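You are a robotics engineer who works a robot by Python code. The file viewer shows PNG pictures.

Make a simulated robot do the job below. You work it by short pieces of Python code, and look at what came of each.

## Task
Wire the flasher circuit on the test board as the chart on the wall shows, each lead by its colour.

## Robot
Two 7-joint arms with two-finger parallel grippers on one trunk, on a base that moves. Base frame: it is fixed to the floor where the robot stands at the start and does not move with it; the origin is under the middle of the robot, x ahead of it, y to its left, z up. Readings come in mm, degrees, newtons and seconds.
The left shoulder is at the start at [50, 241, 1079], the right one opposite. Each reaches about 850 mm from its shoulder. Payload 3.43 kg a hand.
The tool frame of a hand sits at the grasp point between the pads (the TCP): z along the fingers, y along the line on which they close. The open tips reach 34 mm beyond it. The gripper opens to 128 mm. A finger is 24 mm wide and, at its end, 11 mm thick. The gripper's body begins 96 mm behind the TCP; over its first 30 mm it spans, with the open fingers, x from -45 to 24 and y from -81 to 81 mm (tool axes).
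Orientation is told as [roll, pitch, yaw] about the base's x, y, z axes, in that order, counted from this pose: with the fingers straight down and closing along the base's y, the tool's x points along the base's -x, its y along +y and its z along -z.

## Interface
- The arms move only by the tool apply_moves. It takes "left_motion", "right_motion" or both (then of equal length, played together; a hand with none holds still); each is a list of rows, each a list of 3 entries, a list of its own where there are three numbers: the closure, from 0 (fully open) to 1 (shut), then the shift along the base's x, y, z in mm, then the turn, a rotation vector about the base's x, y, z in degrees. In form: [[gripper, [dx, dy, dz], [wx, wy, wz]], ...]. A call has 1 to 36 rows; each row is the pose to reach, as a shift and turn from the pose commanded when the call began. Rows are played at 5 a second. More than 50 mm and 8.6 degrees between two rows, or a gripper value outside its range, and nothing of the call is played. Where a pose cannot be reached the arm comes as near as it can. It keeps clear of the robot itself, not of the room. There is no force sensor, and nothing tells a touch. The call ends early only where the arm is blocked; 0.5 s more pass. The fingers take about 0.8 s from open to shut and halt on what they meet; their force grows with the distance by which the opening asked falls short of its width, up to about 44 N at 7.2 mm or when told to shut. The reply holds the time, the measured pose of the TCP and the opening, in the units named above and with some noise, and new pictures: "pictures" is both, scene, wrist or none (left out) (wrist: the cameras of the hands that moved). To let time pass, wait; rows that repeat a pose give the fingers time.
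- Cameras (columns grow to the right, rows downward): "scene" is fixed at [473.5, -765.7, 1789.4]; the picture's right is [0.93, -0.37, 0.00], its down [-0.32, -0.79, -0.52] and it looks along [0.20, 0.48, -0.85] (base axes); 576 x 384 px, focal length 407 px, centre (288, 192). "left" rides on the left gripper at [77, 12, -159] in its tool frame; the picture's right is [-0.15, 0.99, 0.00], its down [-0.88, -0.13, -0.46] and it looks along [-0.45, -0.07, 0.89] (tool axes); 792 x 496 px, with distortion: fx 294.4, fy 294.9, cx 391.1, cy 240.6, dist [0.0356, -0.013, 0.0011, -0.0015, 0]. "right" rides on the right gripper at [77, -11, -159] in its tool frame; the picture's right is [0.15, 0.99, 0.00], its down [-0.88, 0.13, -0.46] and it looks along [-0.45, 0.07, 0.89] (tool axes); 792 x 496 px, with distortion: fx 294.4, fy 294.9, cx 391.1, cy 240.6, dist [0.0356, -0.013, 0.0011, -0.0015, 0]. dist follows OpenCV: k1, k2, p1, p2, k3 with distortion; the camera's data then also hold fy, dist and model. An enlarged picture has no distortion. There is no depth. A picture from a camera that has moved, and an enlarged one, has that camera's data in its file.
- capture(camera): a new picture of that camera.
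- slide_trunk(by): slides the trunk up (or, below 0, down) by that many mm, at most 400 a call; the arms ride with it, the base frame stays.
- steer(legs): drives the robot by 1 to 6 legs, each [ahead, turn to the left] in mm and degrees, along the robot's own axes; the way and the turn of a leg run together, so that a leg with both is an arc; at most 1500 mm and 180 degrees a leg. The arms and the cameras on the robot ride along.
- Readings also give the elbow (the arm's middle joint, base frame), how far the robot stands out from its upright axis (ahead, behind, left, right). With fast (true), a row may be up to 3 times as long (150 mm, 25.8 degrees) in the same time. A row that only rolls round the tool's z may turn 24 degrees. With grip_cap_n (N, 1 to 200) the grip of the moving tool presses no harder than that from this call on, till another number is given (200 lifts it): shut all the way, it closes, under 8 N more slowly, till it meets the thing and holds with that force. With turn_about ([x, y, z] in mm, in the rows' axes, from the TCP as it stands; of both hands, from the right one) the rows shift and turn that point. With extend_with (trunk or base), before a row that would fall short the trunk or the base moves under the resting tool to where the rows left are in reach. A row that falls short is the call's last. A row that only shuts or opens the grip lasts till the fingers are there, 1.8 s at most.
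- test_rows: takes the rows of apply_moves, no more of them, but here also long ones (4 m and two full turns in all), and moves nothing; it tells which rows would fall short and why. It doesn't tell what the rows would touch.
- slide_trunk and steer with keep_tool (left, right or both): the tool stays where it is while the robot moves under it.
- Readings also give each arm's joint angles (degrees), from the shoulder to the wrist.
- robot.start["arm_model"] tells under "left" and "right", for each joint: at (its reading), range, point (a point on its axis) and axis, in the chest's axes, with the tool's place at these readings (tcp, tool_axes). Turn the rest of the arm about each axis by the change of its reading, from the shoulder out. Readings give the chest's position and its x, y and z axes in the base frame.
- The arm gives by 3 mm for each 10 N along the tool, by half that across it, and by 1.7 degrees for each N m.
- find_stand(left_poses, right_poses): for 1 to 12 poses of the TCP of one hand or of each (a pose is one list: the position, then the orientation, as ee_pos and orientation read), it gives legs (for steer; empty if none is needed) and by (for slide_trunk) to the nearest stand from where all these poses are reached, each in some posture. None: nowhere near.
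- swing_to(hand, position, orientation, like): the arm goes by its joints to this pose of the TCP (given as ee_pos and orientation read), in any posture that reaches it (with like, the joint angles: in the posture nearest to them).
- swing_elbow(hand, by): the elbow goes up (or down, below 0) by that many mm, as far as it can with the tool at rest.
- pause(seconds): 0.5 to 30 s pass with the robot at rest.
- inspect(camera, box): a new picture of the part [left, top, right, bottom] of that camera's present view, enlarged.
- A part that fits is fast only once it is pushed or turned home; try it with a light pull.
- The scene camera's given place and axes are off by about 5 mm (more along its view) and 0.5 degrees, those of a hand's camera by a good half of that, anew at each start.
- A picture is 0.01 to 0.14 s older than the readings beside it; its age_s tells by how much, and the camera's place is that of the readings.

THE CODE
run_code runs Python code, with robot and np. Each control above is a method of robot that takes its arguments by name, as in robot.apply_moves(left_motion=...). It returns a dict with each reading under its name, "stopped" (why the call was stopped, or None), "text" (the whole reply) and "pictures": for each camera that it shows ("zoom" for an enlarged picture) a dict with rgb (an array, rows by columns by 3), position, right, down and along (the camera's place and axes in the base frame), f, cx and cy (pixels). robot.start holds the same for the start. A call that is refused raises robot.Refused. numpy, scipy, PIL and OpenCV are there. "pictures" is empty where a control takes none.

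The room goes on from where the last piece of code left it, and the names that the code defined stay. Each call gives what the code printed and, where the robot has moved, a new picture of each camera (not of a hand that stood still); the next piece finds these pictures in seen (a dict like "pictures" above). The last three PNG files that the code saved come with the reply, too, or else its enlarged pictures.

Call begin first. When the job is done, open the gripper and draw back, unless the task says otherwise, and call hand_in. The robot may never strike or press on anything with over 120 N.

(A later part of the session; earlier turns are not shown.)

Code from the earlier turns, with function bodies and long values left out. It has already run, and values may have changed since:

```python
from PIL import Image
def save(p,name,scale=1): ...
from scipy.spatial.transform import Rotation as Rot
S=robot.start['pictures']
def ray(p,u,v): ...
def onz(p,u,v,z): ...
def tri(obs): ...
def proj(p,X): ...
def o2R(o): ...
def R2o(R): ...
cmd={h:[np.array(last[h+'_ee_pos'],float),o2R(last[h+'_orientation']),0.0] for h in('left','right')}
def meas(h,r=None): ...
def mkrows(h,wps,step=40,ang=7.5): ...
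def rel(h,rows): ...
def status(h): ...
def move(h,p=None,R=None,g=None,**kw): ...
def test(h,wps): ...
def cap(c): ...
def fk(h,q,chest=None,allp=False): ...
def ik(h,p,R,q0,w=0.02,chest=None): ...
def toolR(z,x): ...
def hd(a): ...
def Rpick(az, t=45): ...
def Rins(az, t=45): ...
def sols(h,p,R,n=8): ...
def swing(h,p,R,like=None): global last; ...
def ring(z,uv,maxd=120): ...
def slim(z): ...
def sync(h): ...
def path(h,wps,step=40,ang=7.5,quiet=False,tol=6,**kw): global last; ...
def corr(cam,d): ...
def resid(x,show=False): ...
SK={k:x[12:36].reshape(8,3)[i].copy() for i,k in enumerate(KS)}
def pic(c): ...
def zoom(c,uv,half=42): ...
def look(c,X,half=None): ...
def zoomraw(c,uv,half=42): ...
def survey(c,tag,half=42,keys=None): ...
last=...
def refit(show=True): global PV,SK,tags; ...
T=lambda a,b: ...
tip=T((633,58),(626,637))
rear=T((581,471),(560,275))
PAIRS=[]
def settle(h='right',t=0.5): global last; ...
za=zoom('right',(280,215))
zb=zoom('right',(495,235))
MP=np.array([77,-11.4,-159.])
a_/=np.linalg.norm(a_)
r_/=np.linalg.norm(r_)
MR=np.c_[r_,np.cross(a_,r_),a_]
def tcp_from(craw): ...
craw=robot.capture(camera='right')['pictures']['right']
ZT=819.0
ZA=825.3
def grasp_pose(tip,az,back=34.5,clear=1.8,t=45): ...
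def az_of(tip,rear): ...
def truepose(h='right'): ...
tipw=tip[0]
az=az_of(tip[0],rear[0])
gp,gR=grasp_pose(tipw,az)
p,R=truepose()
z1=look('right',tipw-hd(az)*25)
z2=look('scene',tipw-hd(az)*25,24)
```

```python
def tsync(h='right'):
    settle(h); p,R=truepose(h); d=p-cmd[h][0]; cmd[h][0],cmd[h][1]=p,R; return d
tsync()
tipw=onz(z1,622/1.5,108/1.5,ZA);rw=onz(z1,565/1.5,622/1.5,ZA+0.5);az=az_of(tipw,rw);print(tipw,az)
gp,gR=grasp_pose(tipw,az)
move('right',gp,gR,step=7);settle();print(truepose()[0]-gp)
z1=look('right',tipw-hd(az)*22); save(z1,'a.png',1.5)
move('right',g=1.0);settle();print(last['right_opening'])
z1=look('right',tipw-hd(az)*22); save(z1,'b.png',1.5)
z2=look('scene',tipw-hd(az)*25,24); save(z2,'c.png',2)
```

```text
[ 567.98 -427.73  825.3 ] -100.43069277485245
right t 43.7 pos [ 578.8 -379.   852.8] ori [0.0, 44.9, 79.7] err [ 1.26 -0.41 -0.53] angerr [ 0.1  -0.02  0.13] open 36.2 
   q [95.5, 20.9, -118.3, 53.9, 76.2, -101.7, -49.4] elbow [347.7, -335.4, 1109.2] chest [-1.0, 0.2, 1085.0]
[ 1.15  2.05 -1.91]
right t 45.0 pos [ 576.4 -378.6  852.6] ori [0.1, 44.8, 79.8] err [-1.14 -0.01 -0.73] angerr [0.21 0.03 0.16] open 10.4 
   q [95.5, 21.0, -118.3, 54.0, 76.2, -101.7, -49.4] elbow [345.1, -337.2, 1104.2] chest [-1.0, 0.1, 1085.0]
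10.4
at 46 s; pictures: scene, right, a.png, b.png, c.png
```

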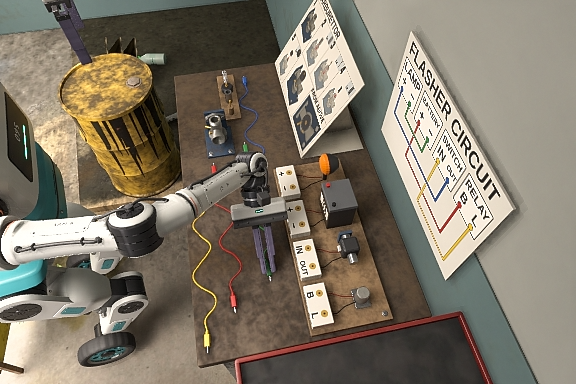

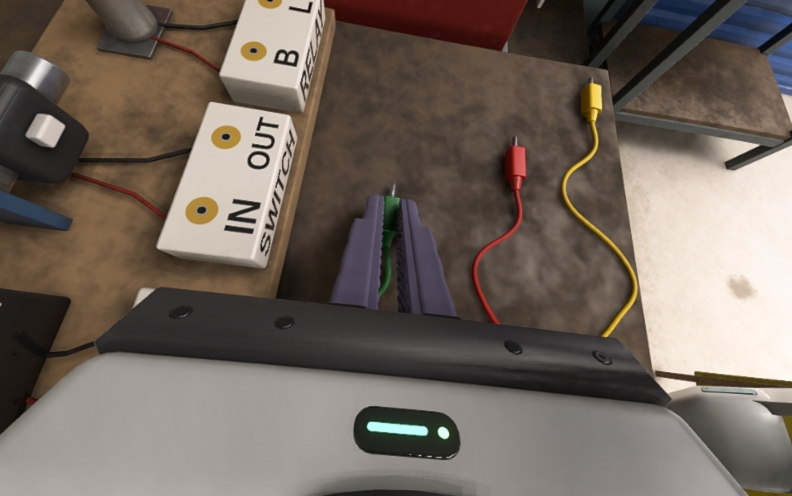

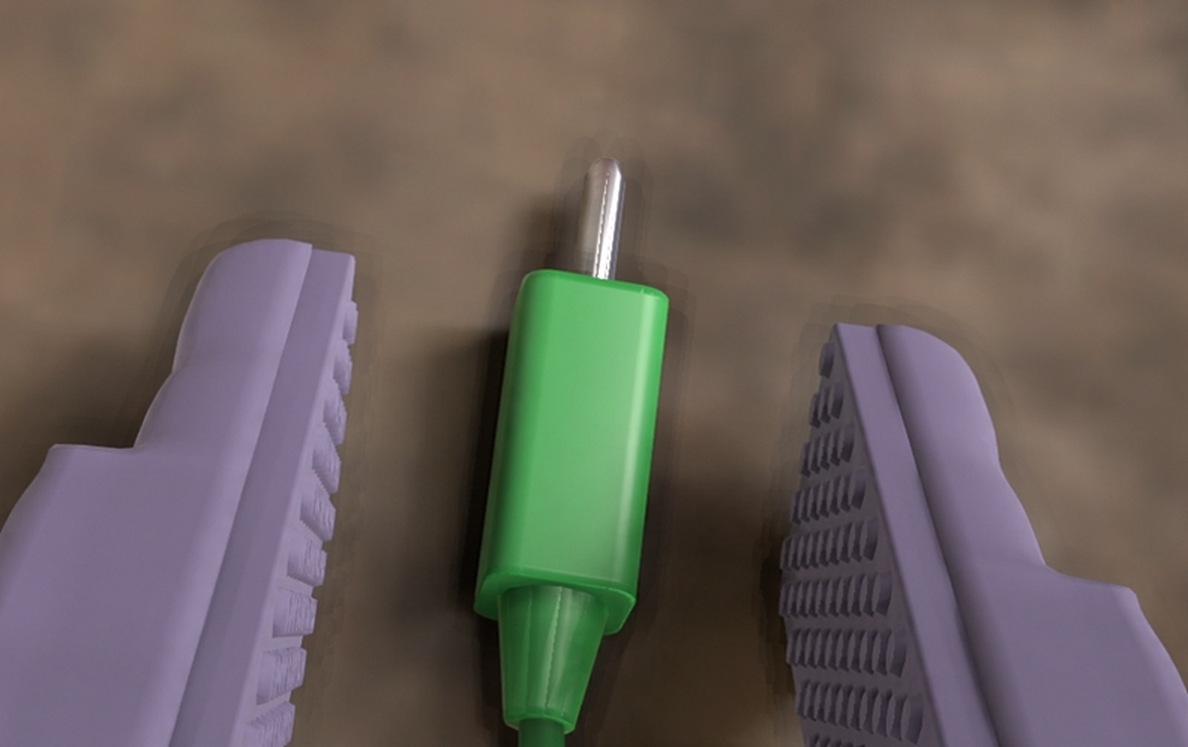

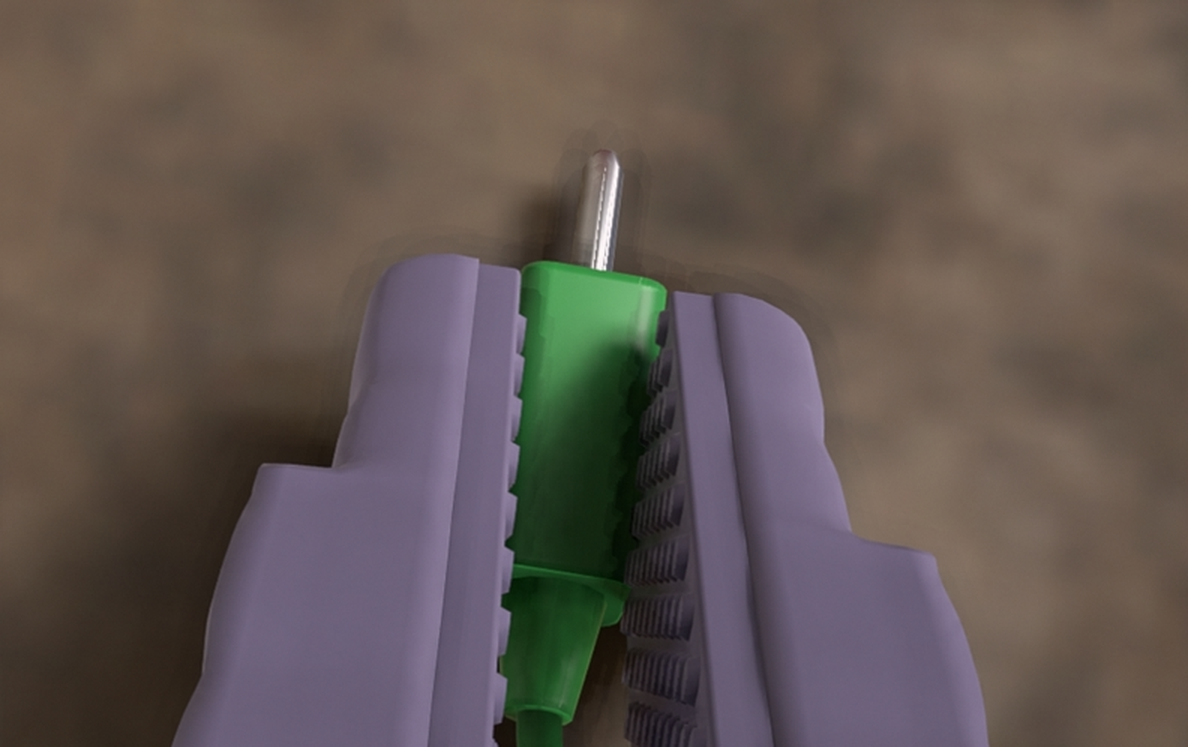

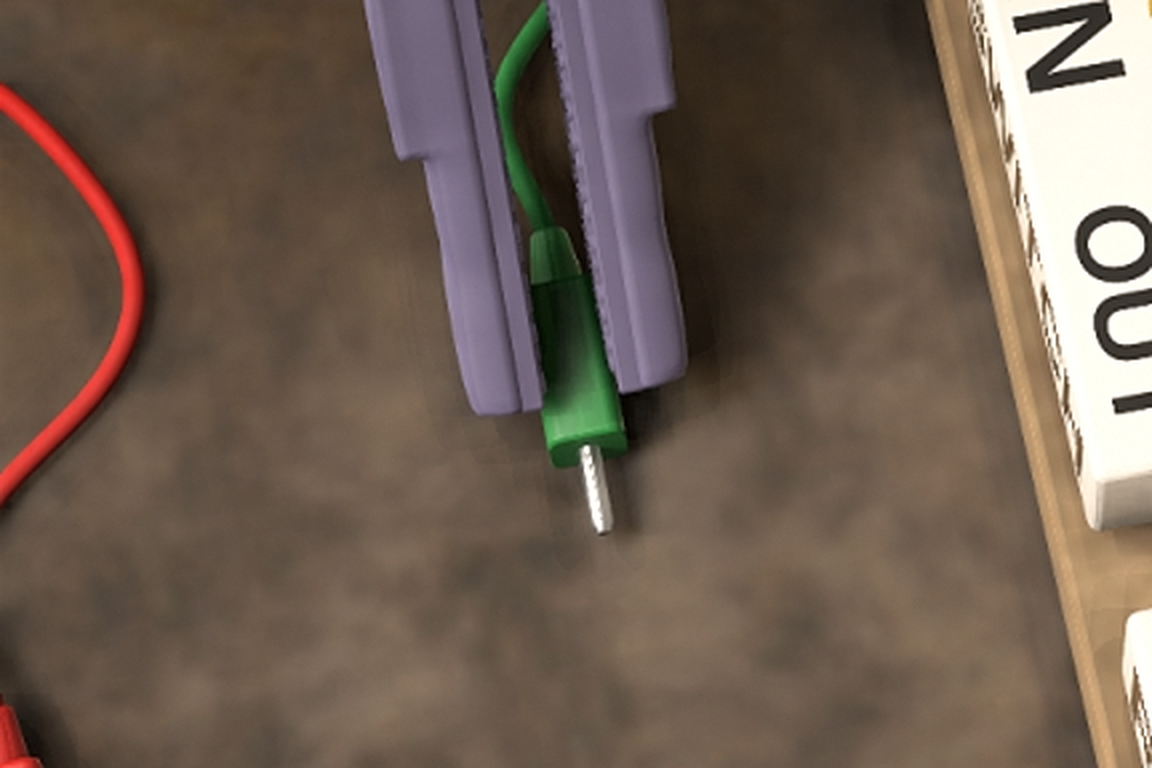

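```python
p,R=truepose();print(p-gp,Rot.from_matrix(R@gR.T).as_rotvec(degrees=True))
X,e=tri([(z1,605/1.5,150/1.5),(z2,603/2,531/2)]);print(X,e,R.T@(X-p))
TIP=R.T@(X-p)
def tcp_for(tipw,R): return np.array(tipw)-R@TIP
Ri=Rins(-10.5)
wp=[(gp+[0,5,50],gR,1),([570,-345,940],Rins(35,85),1),(tcp_for(SK['Bm']+[-25,0,45],Ri),Ri,1)]
test('right',wp)
path('right',wp[:2],step=25,ang=6)
```

```text
[ 1.12  1.55 -1.9 ] [ 0.18 -0.07  0.28]
[ 568.88 -426.72  824.06] [0.24 0.24] [16.62  0.88 55.09]
every row is in reach
right t 49.0 pos [ 569.3 -343.8  938.5] ori [0.2, -5.2, 35.0] err [-0.7  1.2 -1.5] angerr [ 0.28 -0.05  0.02] open 10.4 
   q [103.9, 46.7, -96.1, 69.3, 98.8, -92.1, -12.4] elbow [271.7, -457.0, 1135.1] chest [0.1, -0.0, 1081.2]
at 49 s; pictures: scene, right
```

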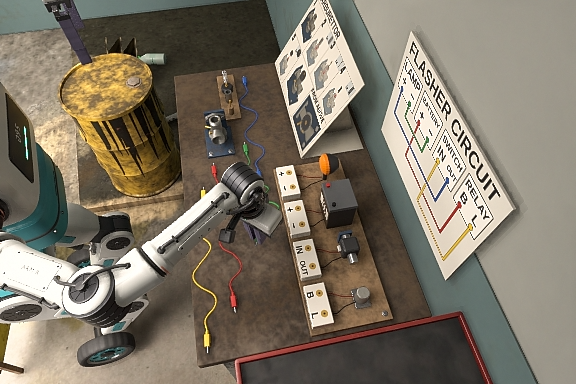

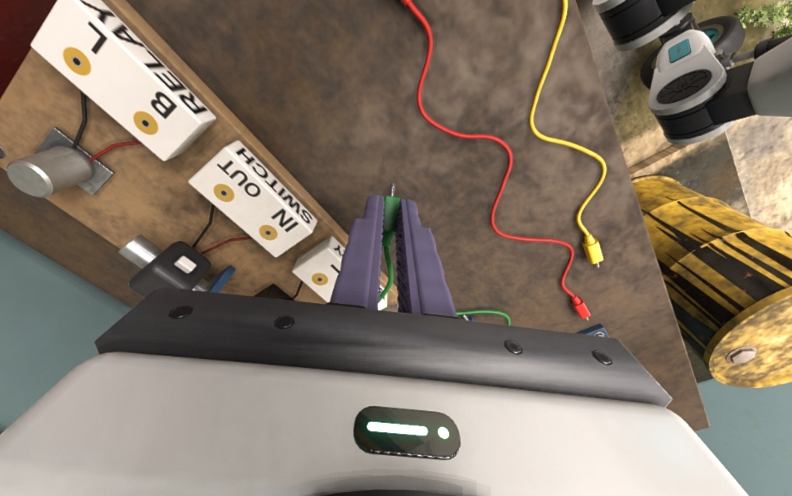

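```python
path('right',wp[2:],step=25,ang=6)
move('right',tcp_for(SK['Bm']+[0,0,15],Ri),step=15);settle()
z1=look('right',SK['Bm']+[0,0,15]); save(z1,'a.png',1.5)
z2=look('scene',SK['Bm']+[0,0,15],32); save(z2,'b.png',2)
```

```text
right t 51.4 pos [ 642.4 -322.7  952.9] ori [0.0, -45.5, -10.3] err [ 0.53  0.04 -1.48] angerr [-0.09 -0.49  0.2 ] open 10.4 
   q [101.4, 54.4, -99.4, 97.9, 57.1, -64.0, 63.0] elbow [245.6, -482.5, 1120.1] chest [0.5, -0.6, 1085.5]
right t 52.5 pos [ 668.3 -323.6  921.8] ori [-0.2, -45.2, -10.0] err [ 1.43 -0.86 -2.58] angerr [-0.17 -0.17  0.36] open 10.4 
   q [97.4, 50.8, -99.8, 91.1, 55.4, -59.8, 62.3] elbow [262.8, -469.1, 1110.8] chest [0.6, -0.6, 1085.5]
at 53 s; pictures: scene, right, a.png, b.png
```

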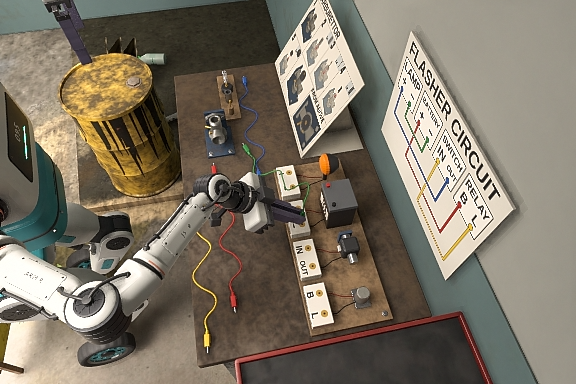

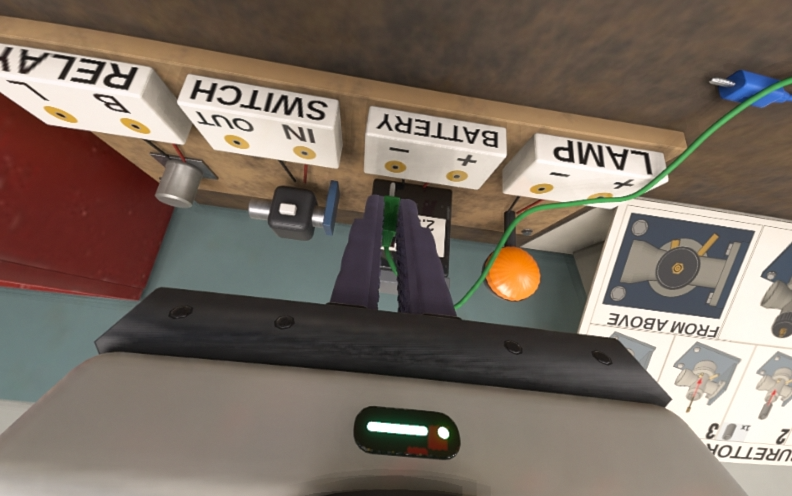

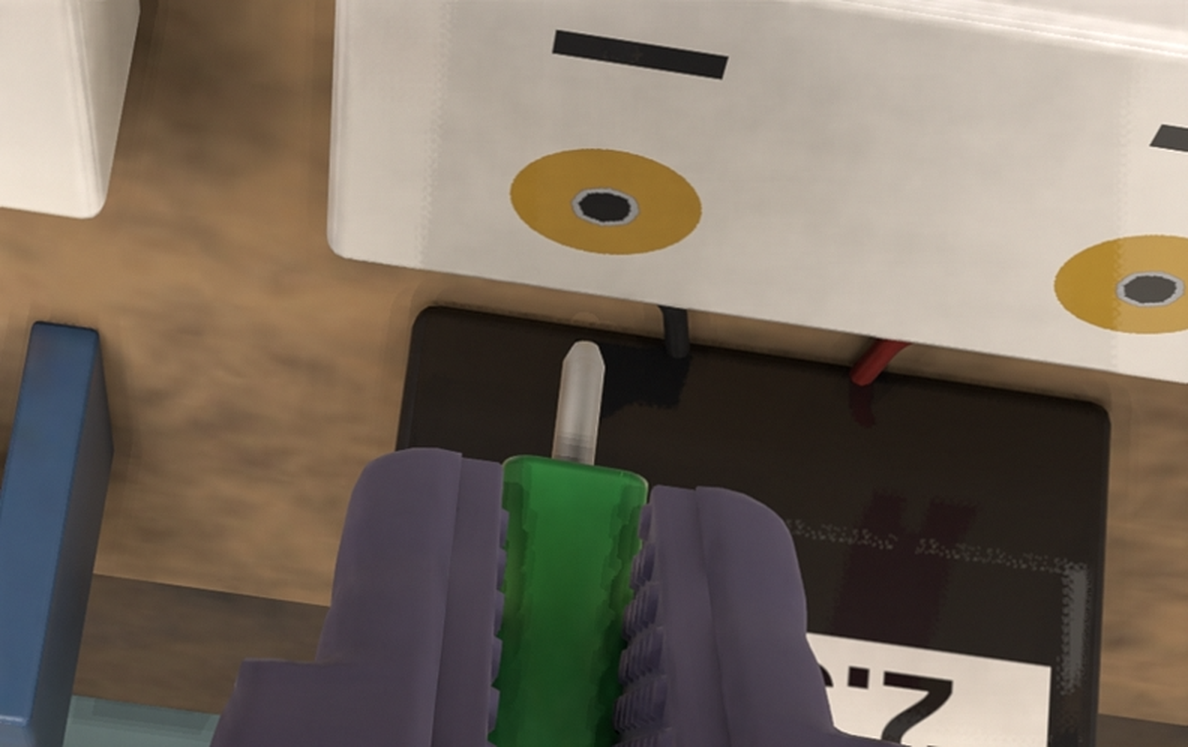

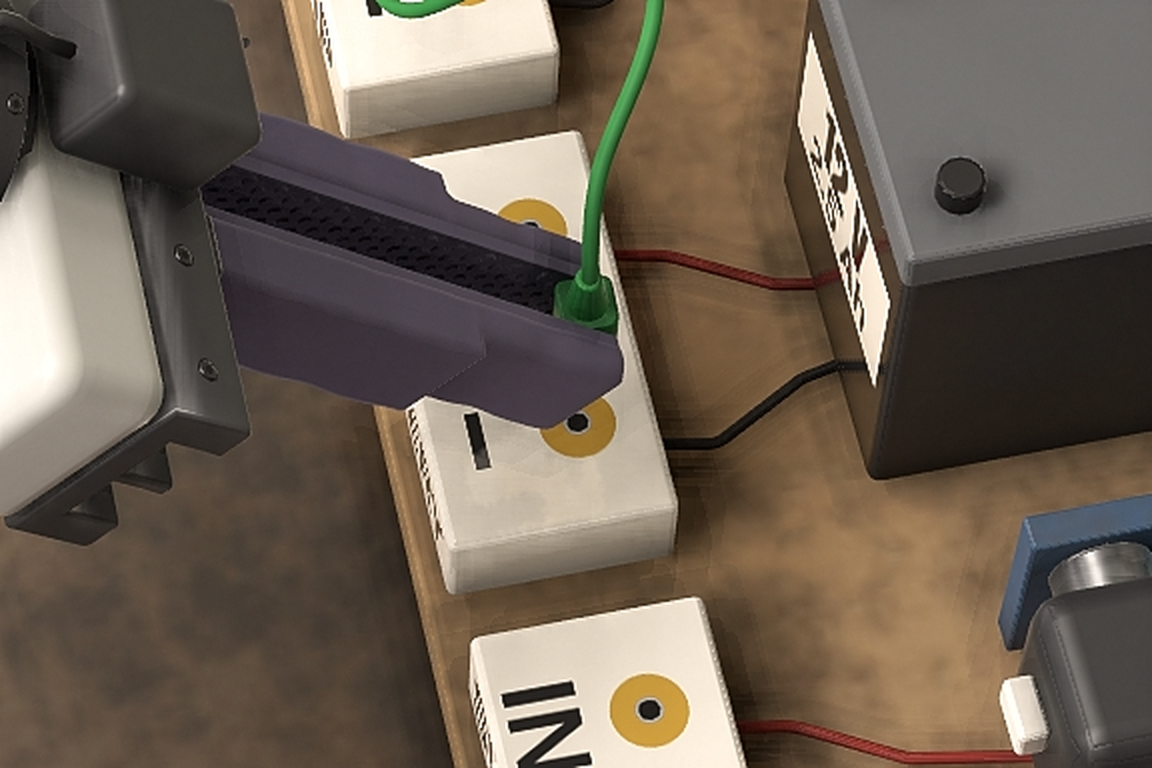

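```python
RL=Rins(-70,25);pL=np.array([570,-20,1090.])
print(pL+RL@np.array([77,12,-159]))
for s in sols('left',pL,RL,10): print('  ',s[0].round(),round(s[1]),s[2].round())
test('left',[([450,120,1150],Rins(-35,60),0),(pL,RL,0)])
```

```text
[ 520.86  150.1  1087.41]
   [ 117.   34. -110.   89.  -29.   29.  136.] 36 [ 291.  400. 1199.]
   [-59. 147.  64.  89. -18.  27. 128.] 0 [ 286.  394. 1217.]
   [  66.   17.  -31.   89. -101.   75.  162.] 10 [332. 321. 981.]
   [ 76.  28. -50.  89.  93. -60. -17.] 51 [ 327.  372. 1032.]
left hand would fall short: row 2 (row 2: joint 7 at its end (1 is at the shoulder); short by 69.0 mm and 17.0 degrees; another posture of the arm reaches the last pose; with extend_with the robot looks for a place from which the rows are in reach)
at 53 s; pictures: scene
```

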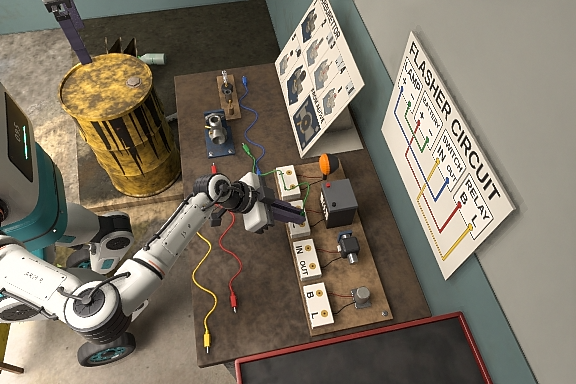

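```python
pLh=np.array([480,120,1190.])
q,e,m=ik('left',pLh,RL,[76,28,-50,89,93,-60,-17]);print(q,e,m)
try:
    swing('left',pLh,RL,q)
    test('left',[(pL,RL,0)])
    move('left',pL,RL,0);settle('left')
    z3=look('left',SK['Bm']+[0,0,15]);save(z3,'a.png',1.5)
except robot.Refused as e: print(e)
```

```text
[ 82.02  49.57 -37.73 101.16 112.25 -73.32 -13.65] 0.0015419581027359454 41.67589101603674
it found no way there; nothing moved
at 53 s; pictures: scene
```

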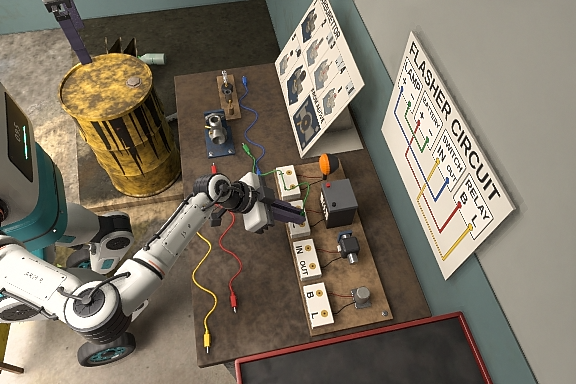

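```python
q,e,m=ik('left',pLh,RL,[117,34,-110,89,-29,29,136]);print(q,e,m)
try:
    swing('left',pLh,RL,q)
    test('left',[(pL,RL,0)])
    move('left',pL,RL,0);settle('left')
    z3=look('left',SK['Bm']+[0,0,15]);save(z3,'a.png',1.5)
except robot.Refused as e: print(e)
```

```text
[121.74  60.58 -92.48 101.14 -39.19  52.64 149.35] 0.005689891628419101 22.650983565563337
left t 58.7 pos [ 480.8  119.4 1189.3] ori [0.5, -65.1, -70.5] err [ 0.8 -0.6 -0.7] angerr [-0.02 -0.23 -0.05] open 127.8 
   q [123.5, 60.2, -94.4, 100.6, -38.0, 52.4, 148.5] elbow [192.1, 498.5, 1175.2] chest [0.2, -0.9, 1082.0]
every row is in reach
left t 60.2 pos [ 568.7  -19.4 1090. ] ori [0.5, -65.1, -70.6] err [-1.3  0.6  0. ] angerr [-0.02 -0.23 -0.15] open 127.8 
   q [109.5, 35.8, -98.7, 89.0, -43.9, 33.0, 145.9] elbow [299.6, 407.1, 1167.9] chest [0.1, -0.7, 1082.0]
at 61 s; pictures: scene, left, a.png
```

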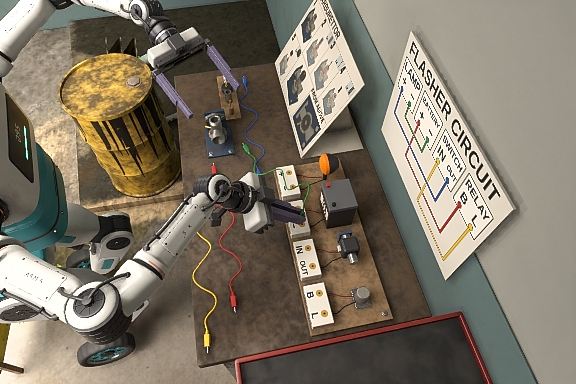

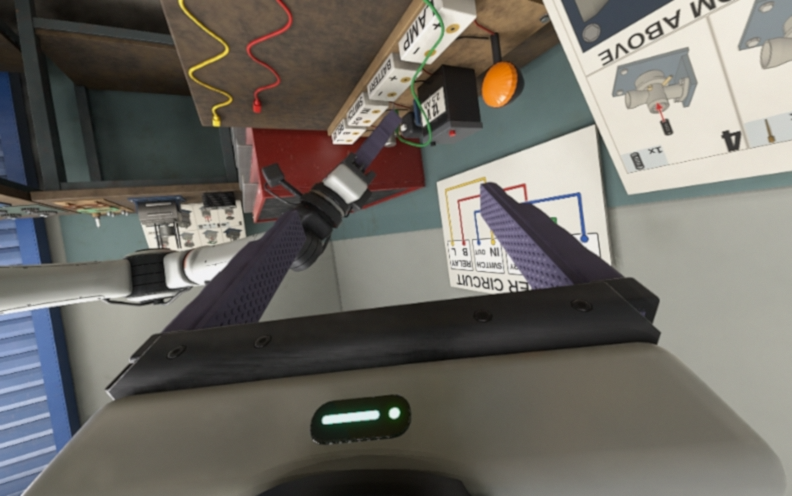

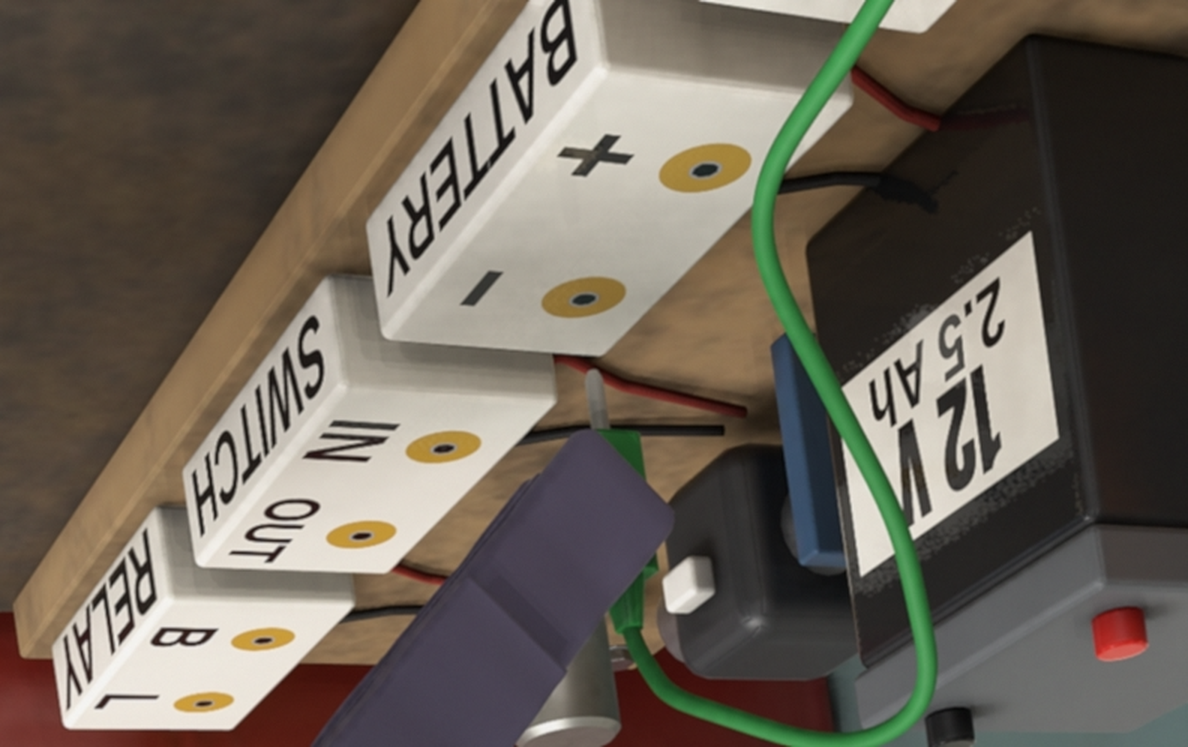

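```python
def anchor(z,uv,X):
    o,d=ray(z,*uv);c=dict(z);c['position']=X-d*((X-o)@d);return c
def relpos(X,*views,s=1.5):
    obs=[]
    for z,hole,pt in views:
        obs.append((anchor(z,(np.array(hole)+0.5)/s-0.5,X),*((np.array(pt)+0.5)/s-0.5)))
    P,e=tri(obs);return P-X,e
d,e=relpos(SK['Bm'],(z1,(605,207),(584,344)),(z3,(584,299),(594,371)));print(d,e)
print(proj(z1,SK['Bm'])*1.5,proj(z3,SK['Bm'])*1.5)
d2,e2=relpos(SK['Bm'],(z2c:=z2,(577*.75,422*.75),(590*.75,280*.75)),(z3,(584,299),(629,627)));print(d2,e2,d2-d)
```

```text
[ 0.18 -0.49 13.34] [0.11 0.11]
[607.64 220.74] [584.64 290.67]
[ 0.41 -0.3  62.4 ] [0.2 0.2] [ 0.22  0.19 49.05]
at 61 s; pictures: none, as the robot has not moved
```

```python
def nudge(d,step=3,h='right',**kw):
    ok=move(h,cmd[h][0]+np.array(d,float),step=step,**kw);settle(h);return ok
def both(X,name='a.png',half=42):
    global z1,z3
    z1=look('right',X+[0,0,8],half);z3=look('left',X+[0,0,8],half)
    # central crops, enlarged 3x; offsets kept for reading off
    out=[];global CR;CR=[]
    for z in(z1,z3):
        u,v=proj(z,X+[0,0,8]);u0=int(np.clip(u-100,0,792-200));v0=int(np.clip(v-125,0,496-250))
        CR.append((u0,v0));out.append(np.array(Image.fromarray(z['rgb'][v0:v0+250,u0:u0+200]).resize((600,750),Image.LANCZOS)))
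    Image.fromarray(np.hstack(out)).save(name)
def off(X,h1,t1,h3,t3):
    f=lambda uv,i:(np.array([uv[0]-600*i,uv[1]])+0.5)/3-0.5+CR[i]
    return relpos(X,(z1,f(h1,0),f(t1,0)),(z3,f(h3,1),f(t3,1)),s=1)
nudge([-0.18,0.49,-10.3]);both(SK['Bm'])
```

```text
right t 61.9 pos [ 667.  -322.9  911.8] ori [-0.2, -45.3, -10.1] err [ 0.31 -0.65 -2.28] angerr [-0.19 -0.27  0.26] open 10.4 
   q [97.1, 50.8, -101.3, 91.3, 54.5, -58.4, 63.7] elbow [258.1, -470.2, 1107.5] chest [-0.3, 0.2, 1085.2]
at 62 s; pictures: scene, right, a.png
```

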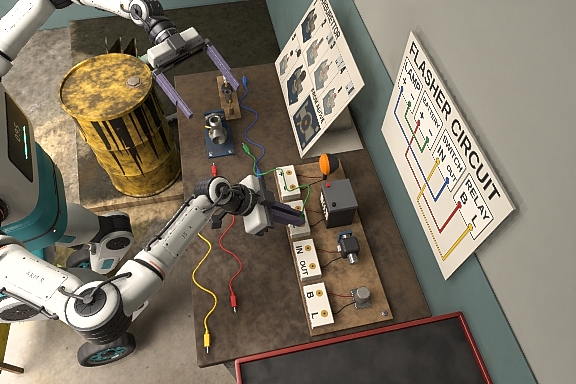

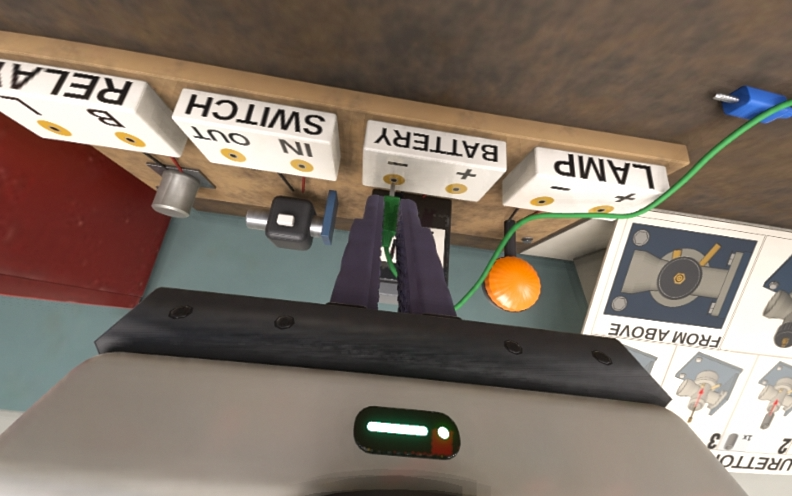

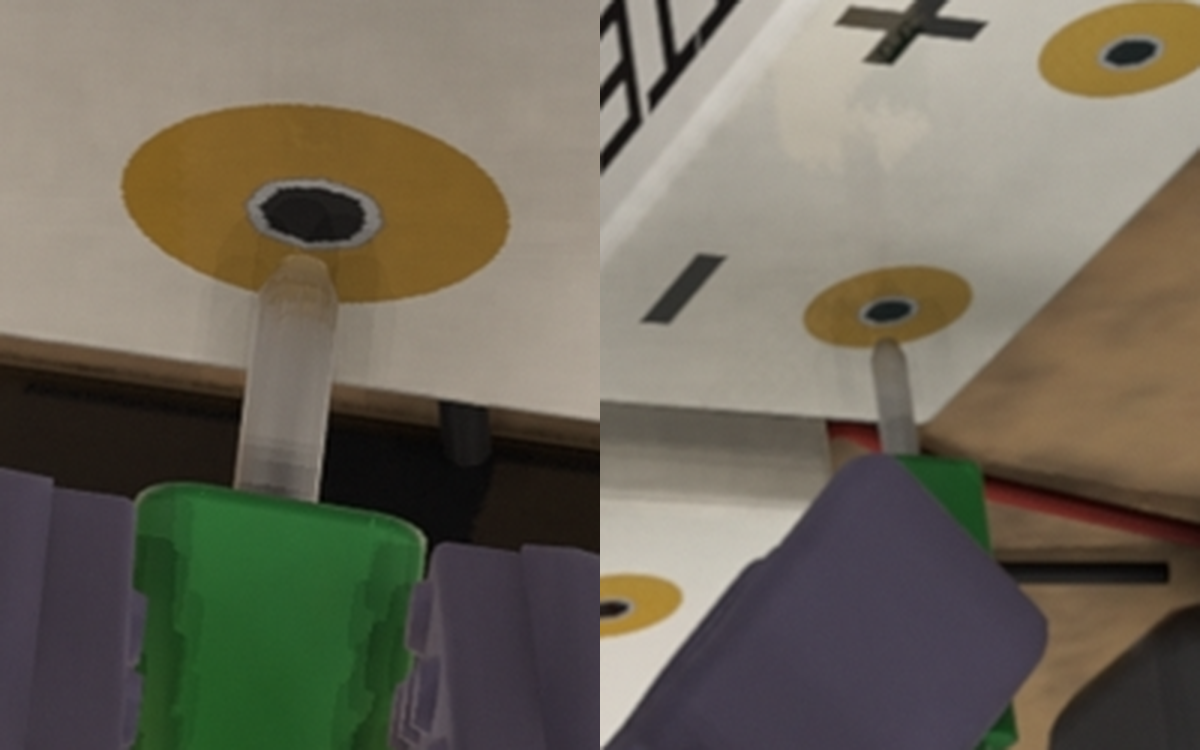

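```python
d,e=off(SK['Bm'],(314,214),(304,262),(888,311),(886,342));print(d,e)
if np.hypot(*d[:2])<1:
    nudge([-d[0],-d[1],-1.5]); nudge([0,0,-7],step=1.5);both(SK['Bm'])
```

```text
[-0.61 -0.14  2.77] [0.11 0.11]
right t 62.8 pos [ 667.1 -322.4  911.4] ori [-0.2, -45.3, -10.1] err [-0.2  -0.28 -1.18] angerr [-0.19 -0.27  0.26] open 10.4 
   q [97.0, 50.7, -101.3, 91.3, 54.4, -58.4, 63.8] elbow [263.0, -468.5, 1108.3] chest [-0.3, 0.2, 1085.2]
right t 64.6 pos [ 666.5 -323.1  905.9] ori [0.0, -45.5, -10.2] err [-0.8  -0.98  0.32] angerr [-0.09 -0.49  0.3 ] open 10.4 
   q [96.3, 50.8, -101.3, 91.3, 53.6, -57.7, 64.3] elbow [260.1, -468.7, 1104.5] chest [-0.4, 0.4, 1085.2]
at 65 s; pictures: scene, right, a.png
```

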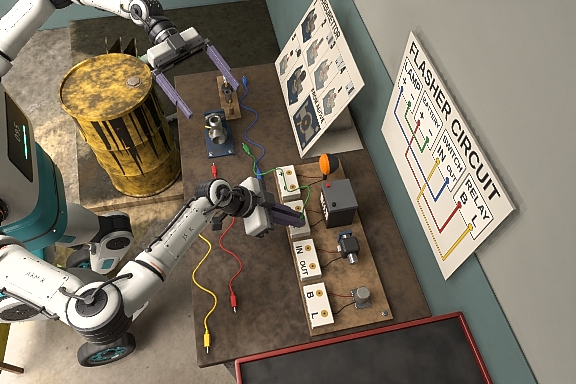

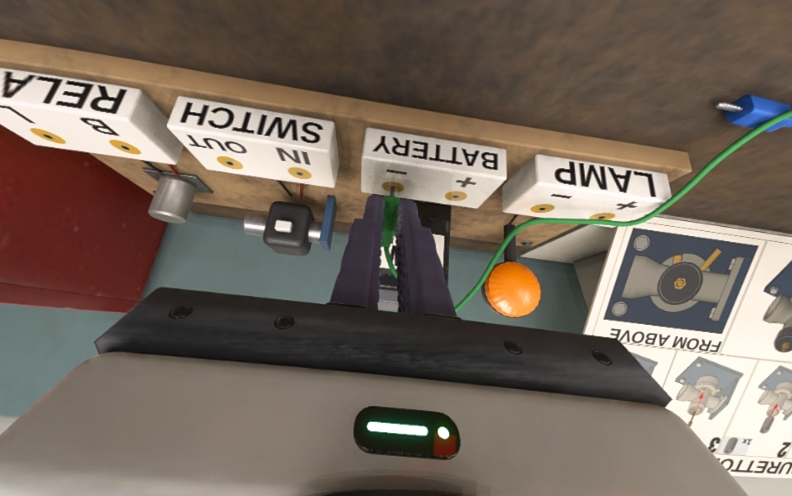

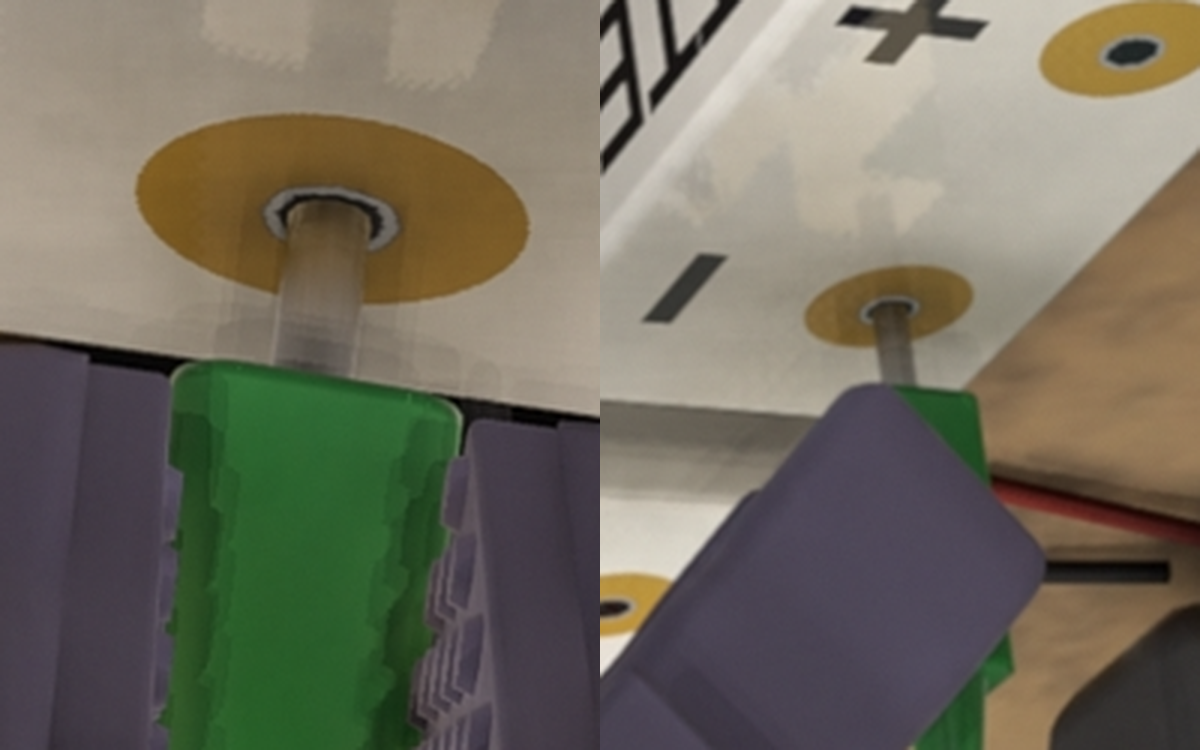

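```python
nudge([0,0,-10],step=1.5);both(SK['Bm']);print(truepose()[0]-cmd['right'][0])
```

```text
right t 66.8 pos [ 666.8 -322.8  900.8] ori [0.1, -45.8, -10.2] err [-0.5  -0.68  5.22] angerr [-0.07 -0.8   0.37] open 10.4 
   q [95.3, 50.8, -101.4, 91.3, 52.2, -57.2, 65.3] elbow [260.0, -467.8, 1100.2] chest [-1.4, 0.8, 1084.7]
[-0.18  0.19  4.62]
at 67 s; pictures: scene, right, a.png
```

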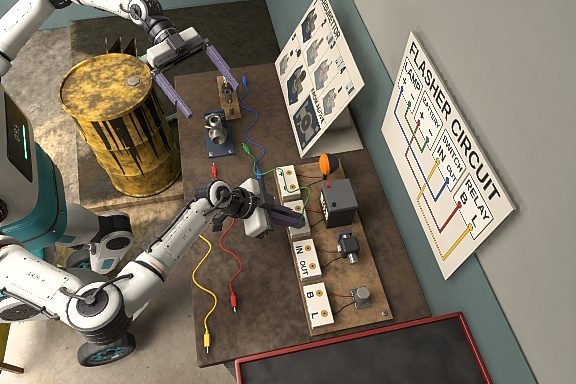

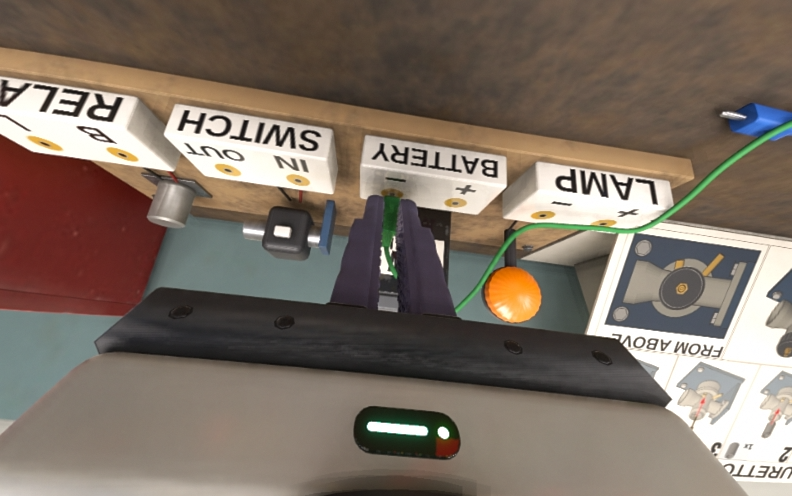

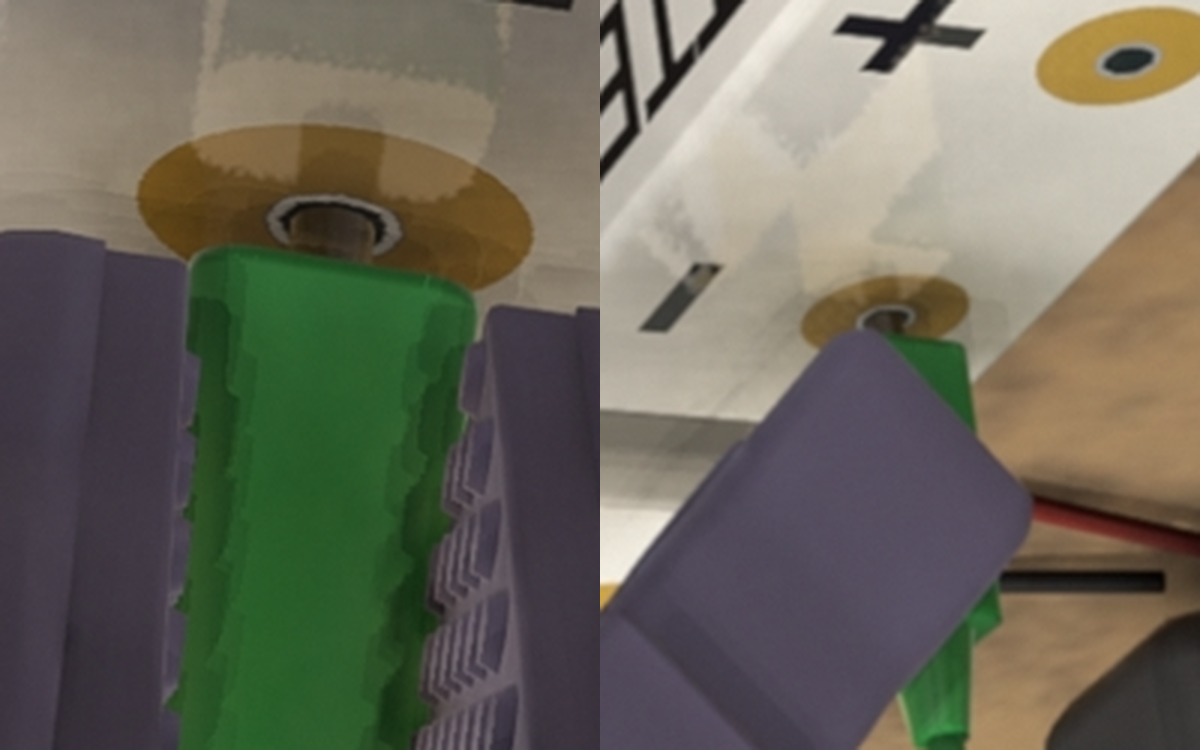

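```python
nudge([0,0,-4],step=1);both(SK['Bm']);print(truepose()[0]-cmd['right'][0])
```

```text
right t 68.4 pos [ 666.9 -321.5  895.8] ori [0.0, -45.8, -10.3] err [-0.4   0.62  4.22] angerr [-0.14 -0.79  0.2 ] open 10.4 
   q [94.8, 50.8, -101.4, 91.5, 51.5, -56.9, 65.9] elbow [261.6, -466.2, 1101.4] chest [-1.1, 0.7, 1084.6]
[0.42 0.84 3.2 ]
at 69 s; pictures: scene, right, a.png
```

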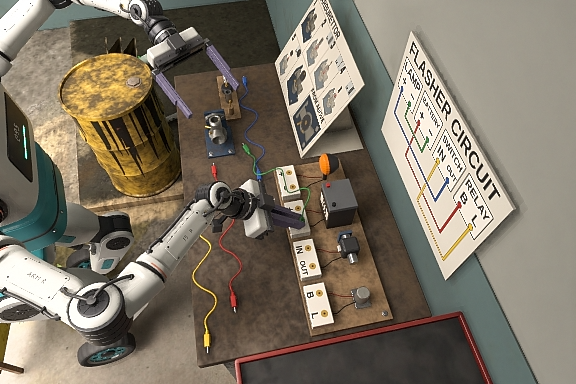

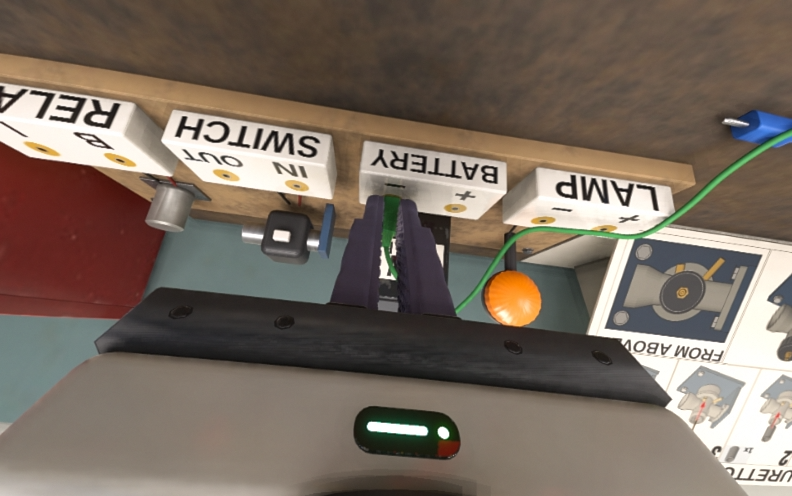

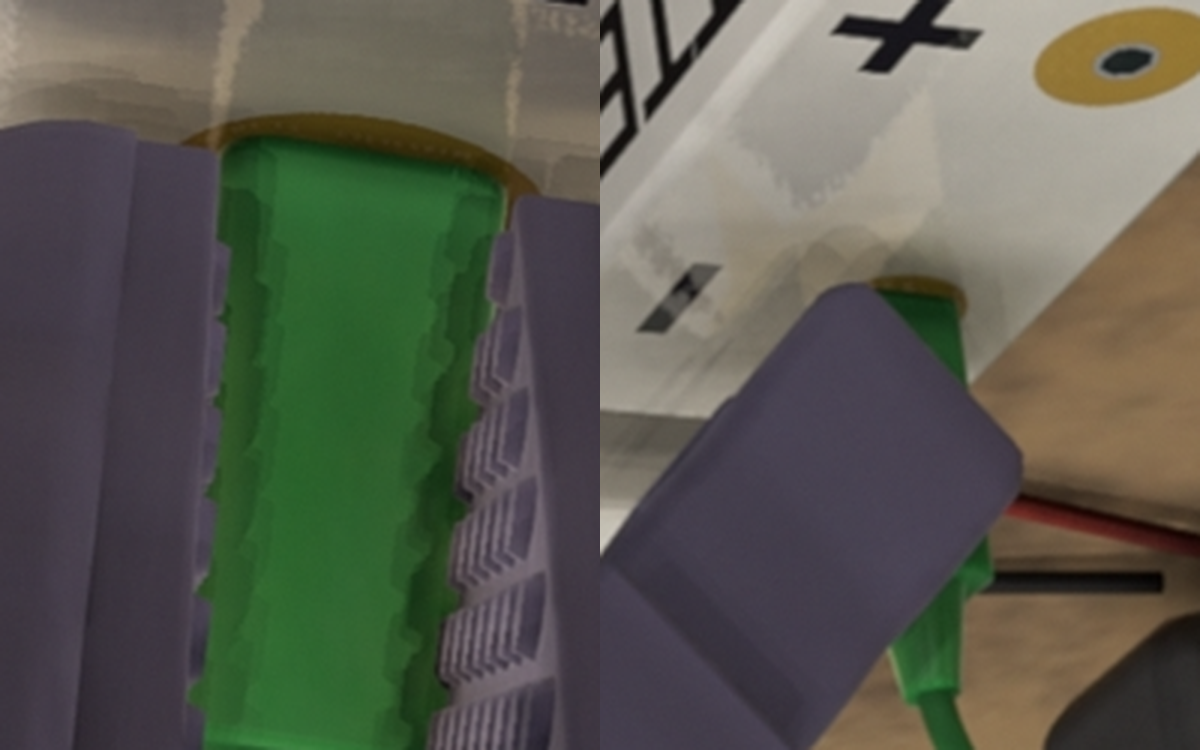

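```python
nudge([0,0,-3],step=1);both(SK['Bm'],'a.png');print(truepose()[0]-cmd['right'][0],truepose()[0])
nudge([0,0,9.5],step=2);both(SK['Bm'],'b.png');print(truepose()[0]-cmd['right'][0],truepose()[0])
```

```text
right t 69.6 pos [ 667.  -322.6  893.4] ori [-0.1, -46.1, -10.3] err [-0.3  -0.48  4.82] angerr [-0.27 -1.07  0.13] open 10.4 
   q [94.6, 50.8, -101.4, 91.4, 51.2, -56.8, 66.0] elbow [261.1, -466.9, 1098.7] chest [-1.6, 0.9, 1084.7]
[-0.37  1.07  6.53] [ 666.93 -321.05  895.11]
right t 71.3 pos [ 667.5 -322.7  893.8] ori [0.0, -45.4, -10.3] err [ 0.2  -0.58 -4.28] angerr [-0.07 -0.39  0.2 ] open 10.4 
   q [94.9, 50.7, -101.1, 91.2, 52.3, -57.2, 65.1] elbow [258.5, -468.9, 1100.6] chest [-0.8, 0.4, 1085.0]
[ 1.2  -0.65 -3.15] [ 668.5  -322.77  894.94]
at 72 s; pictures: scene, a.png, b.png
```

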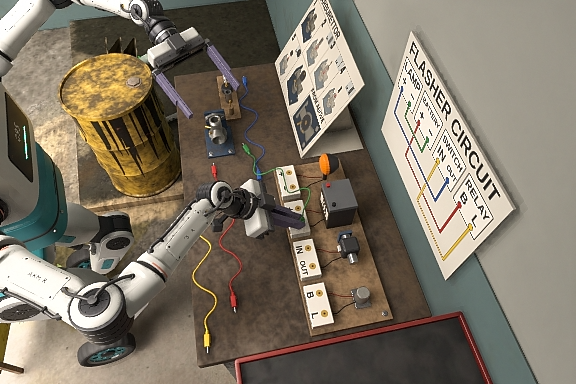

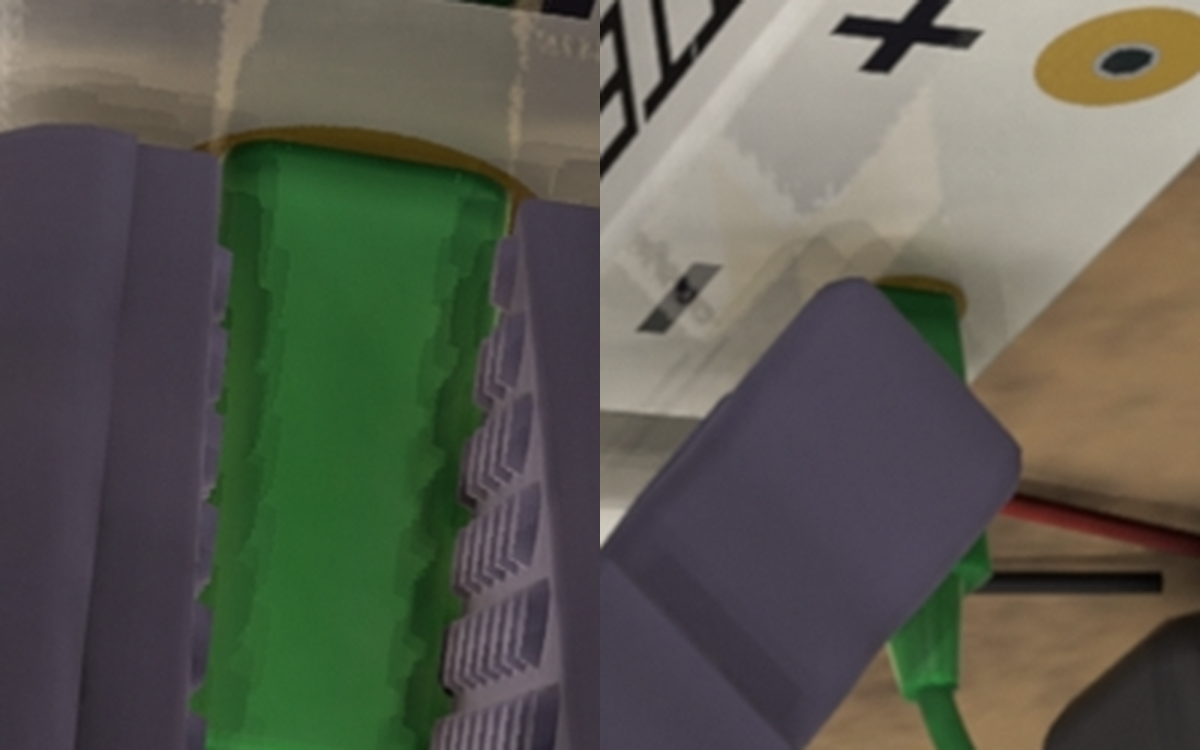

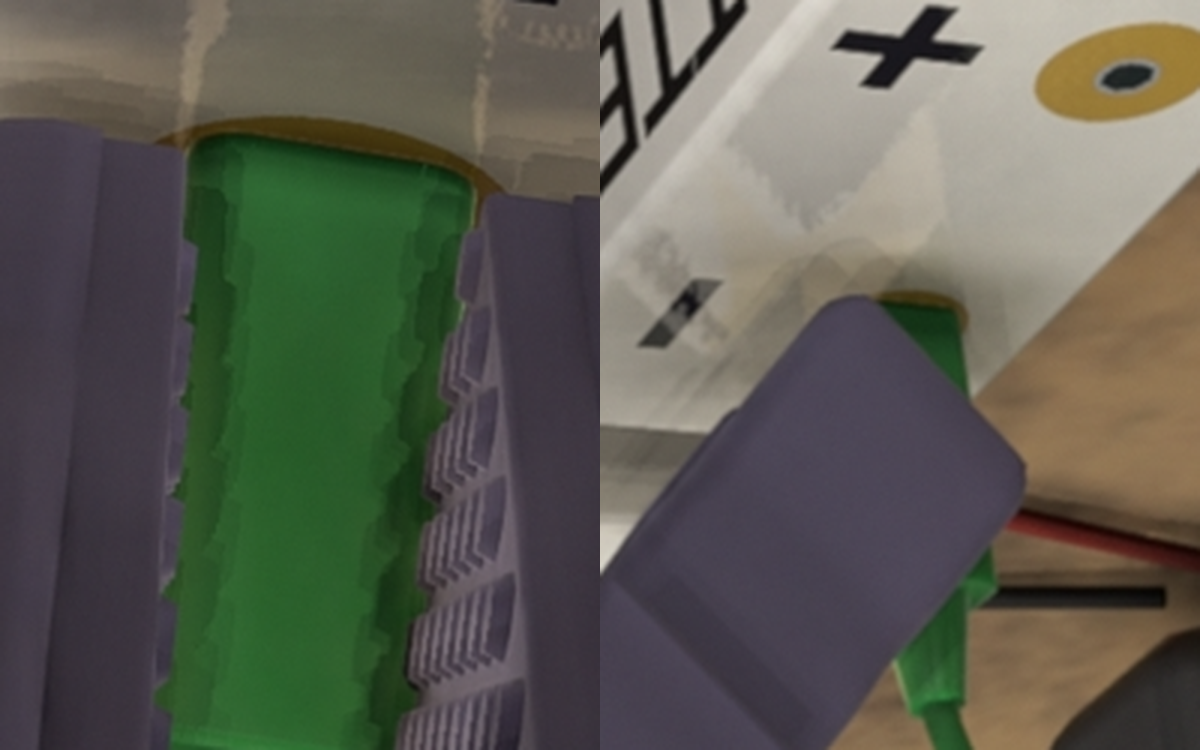

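```python
def release():
    move('right',g=0.76,quiet=True);settle()
    p,R,_=cmd['right'];move('right',p-R[:,2]*70,step=15);settle()
nudge([0,0,-3]);release()
save(look('right',SK['Bm']+[0,0,20],60),'a.png',1.3)
z2=zoom('scene',(275,180),60);save(z2,'b.png',2)
```

```text
right t 72.6 pos [ 667.5 -323.3  896.1] ori [-0.3, -45.3, -10.2] err [ 0.2  -1.18  1.02] angerr [-0.26 -0.26  0.09] open 10.4 
   q [94.7, 50.6, -101.1, 91.1, 52.2, -57.3, 65.1] elbow [260.6, -469.3, 1096.7] chest [-1.3, 0.4, 1085.2]
right t 76.5 pos [ 618.4 -312.6  944. ] ori [0.0, -45.1, -10.3] err [-0.23  0.5  -0.58] angerr [-0.02 -0.1   0.2 ] open 30.5 
   q [101.8, 56.4, -100.3, 104.0, 55.6, -66.0, 66.9] elbow [233.2, -489.3, 1119.0] chest [0.4, 0.7, 1085.5]
at 77 s; pictures: scene, right, a.png, b.png
```

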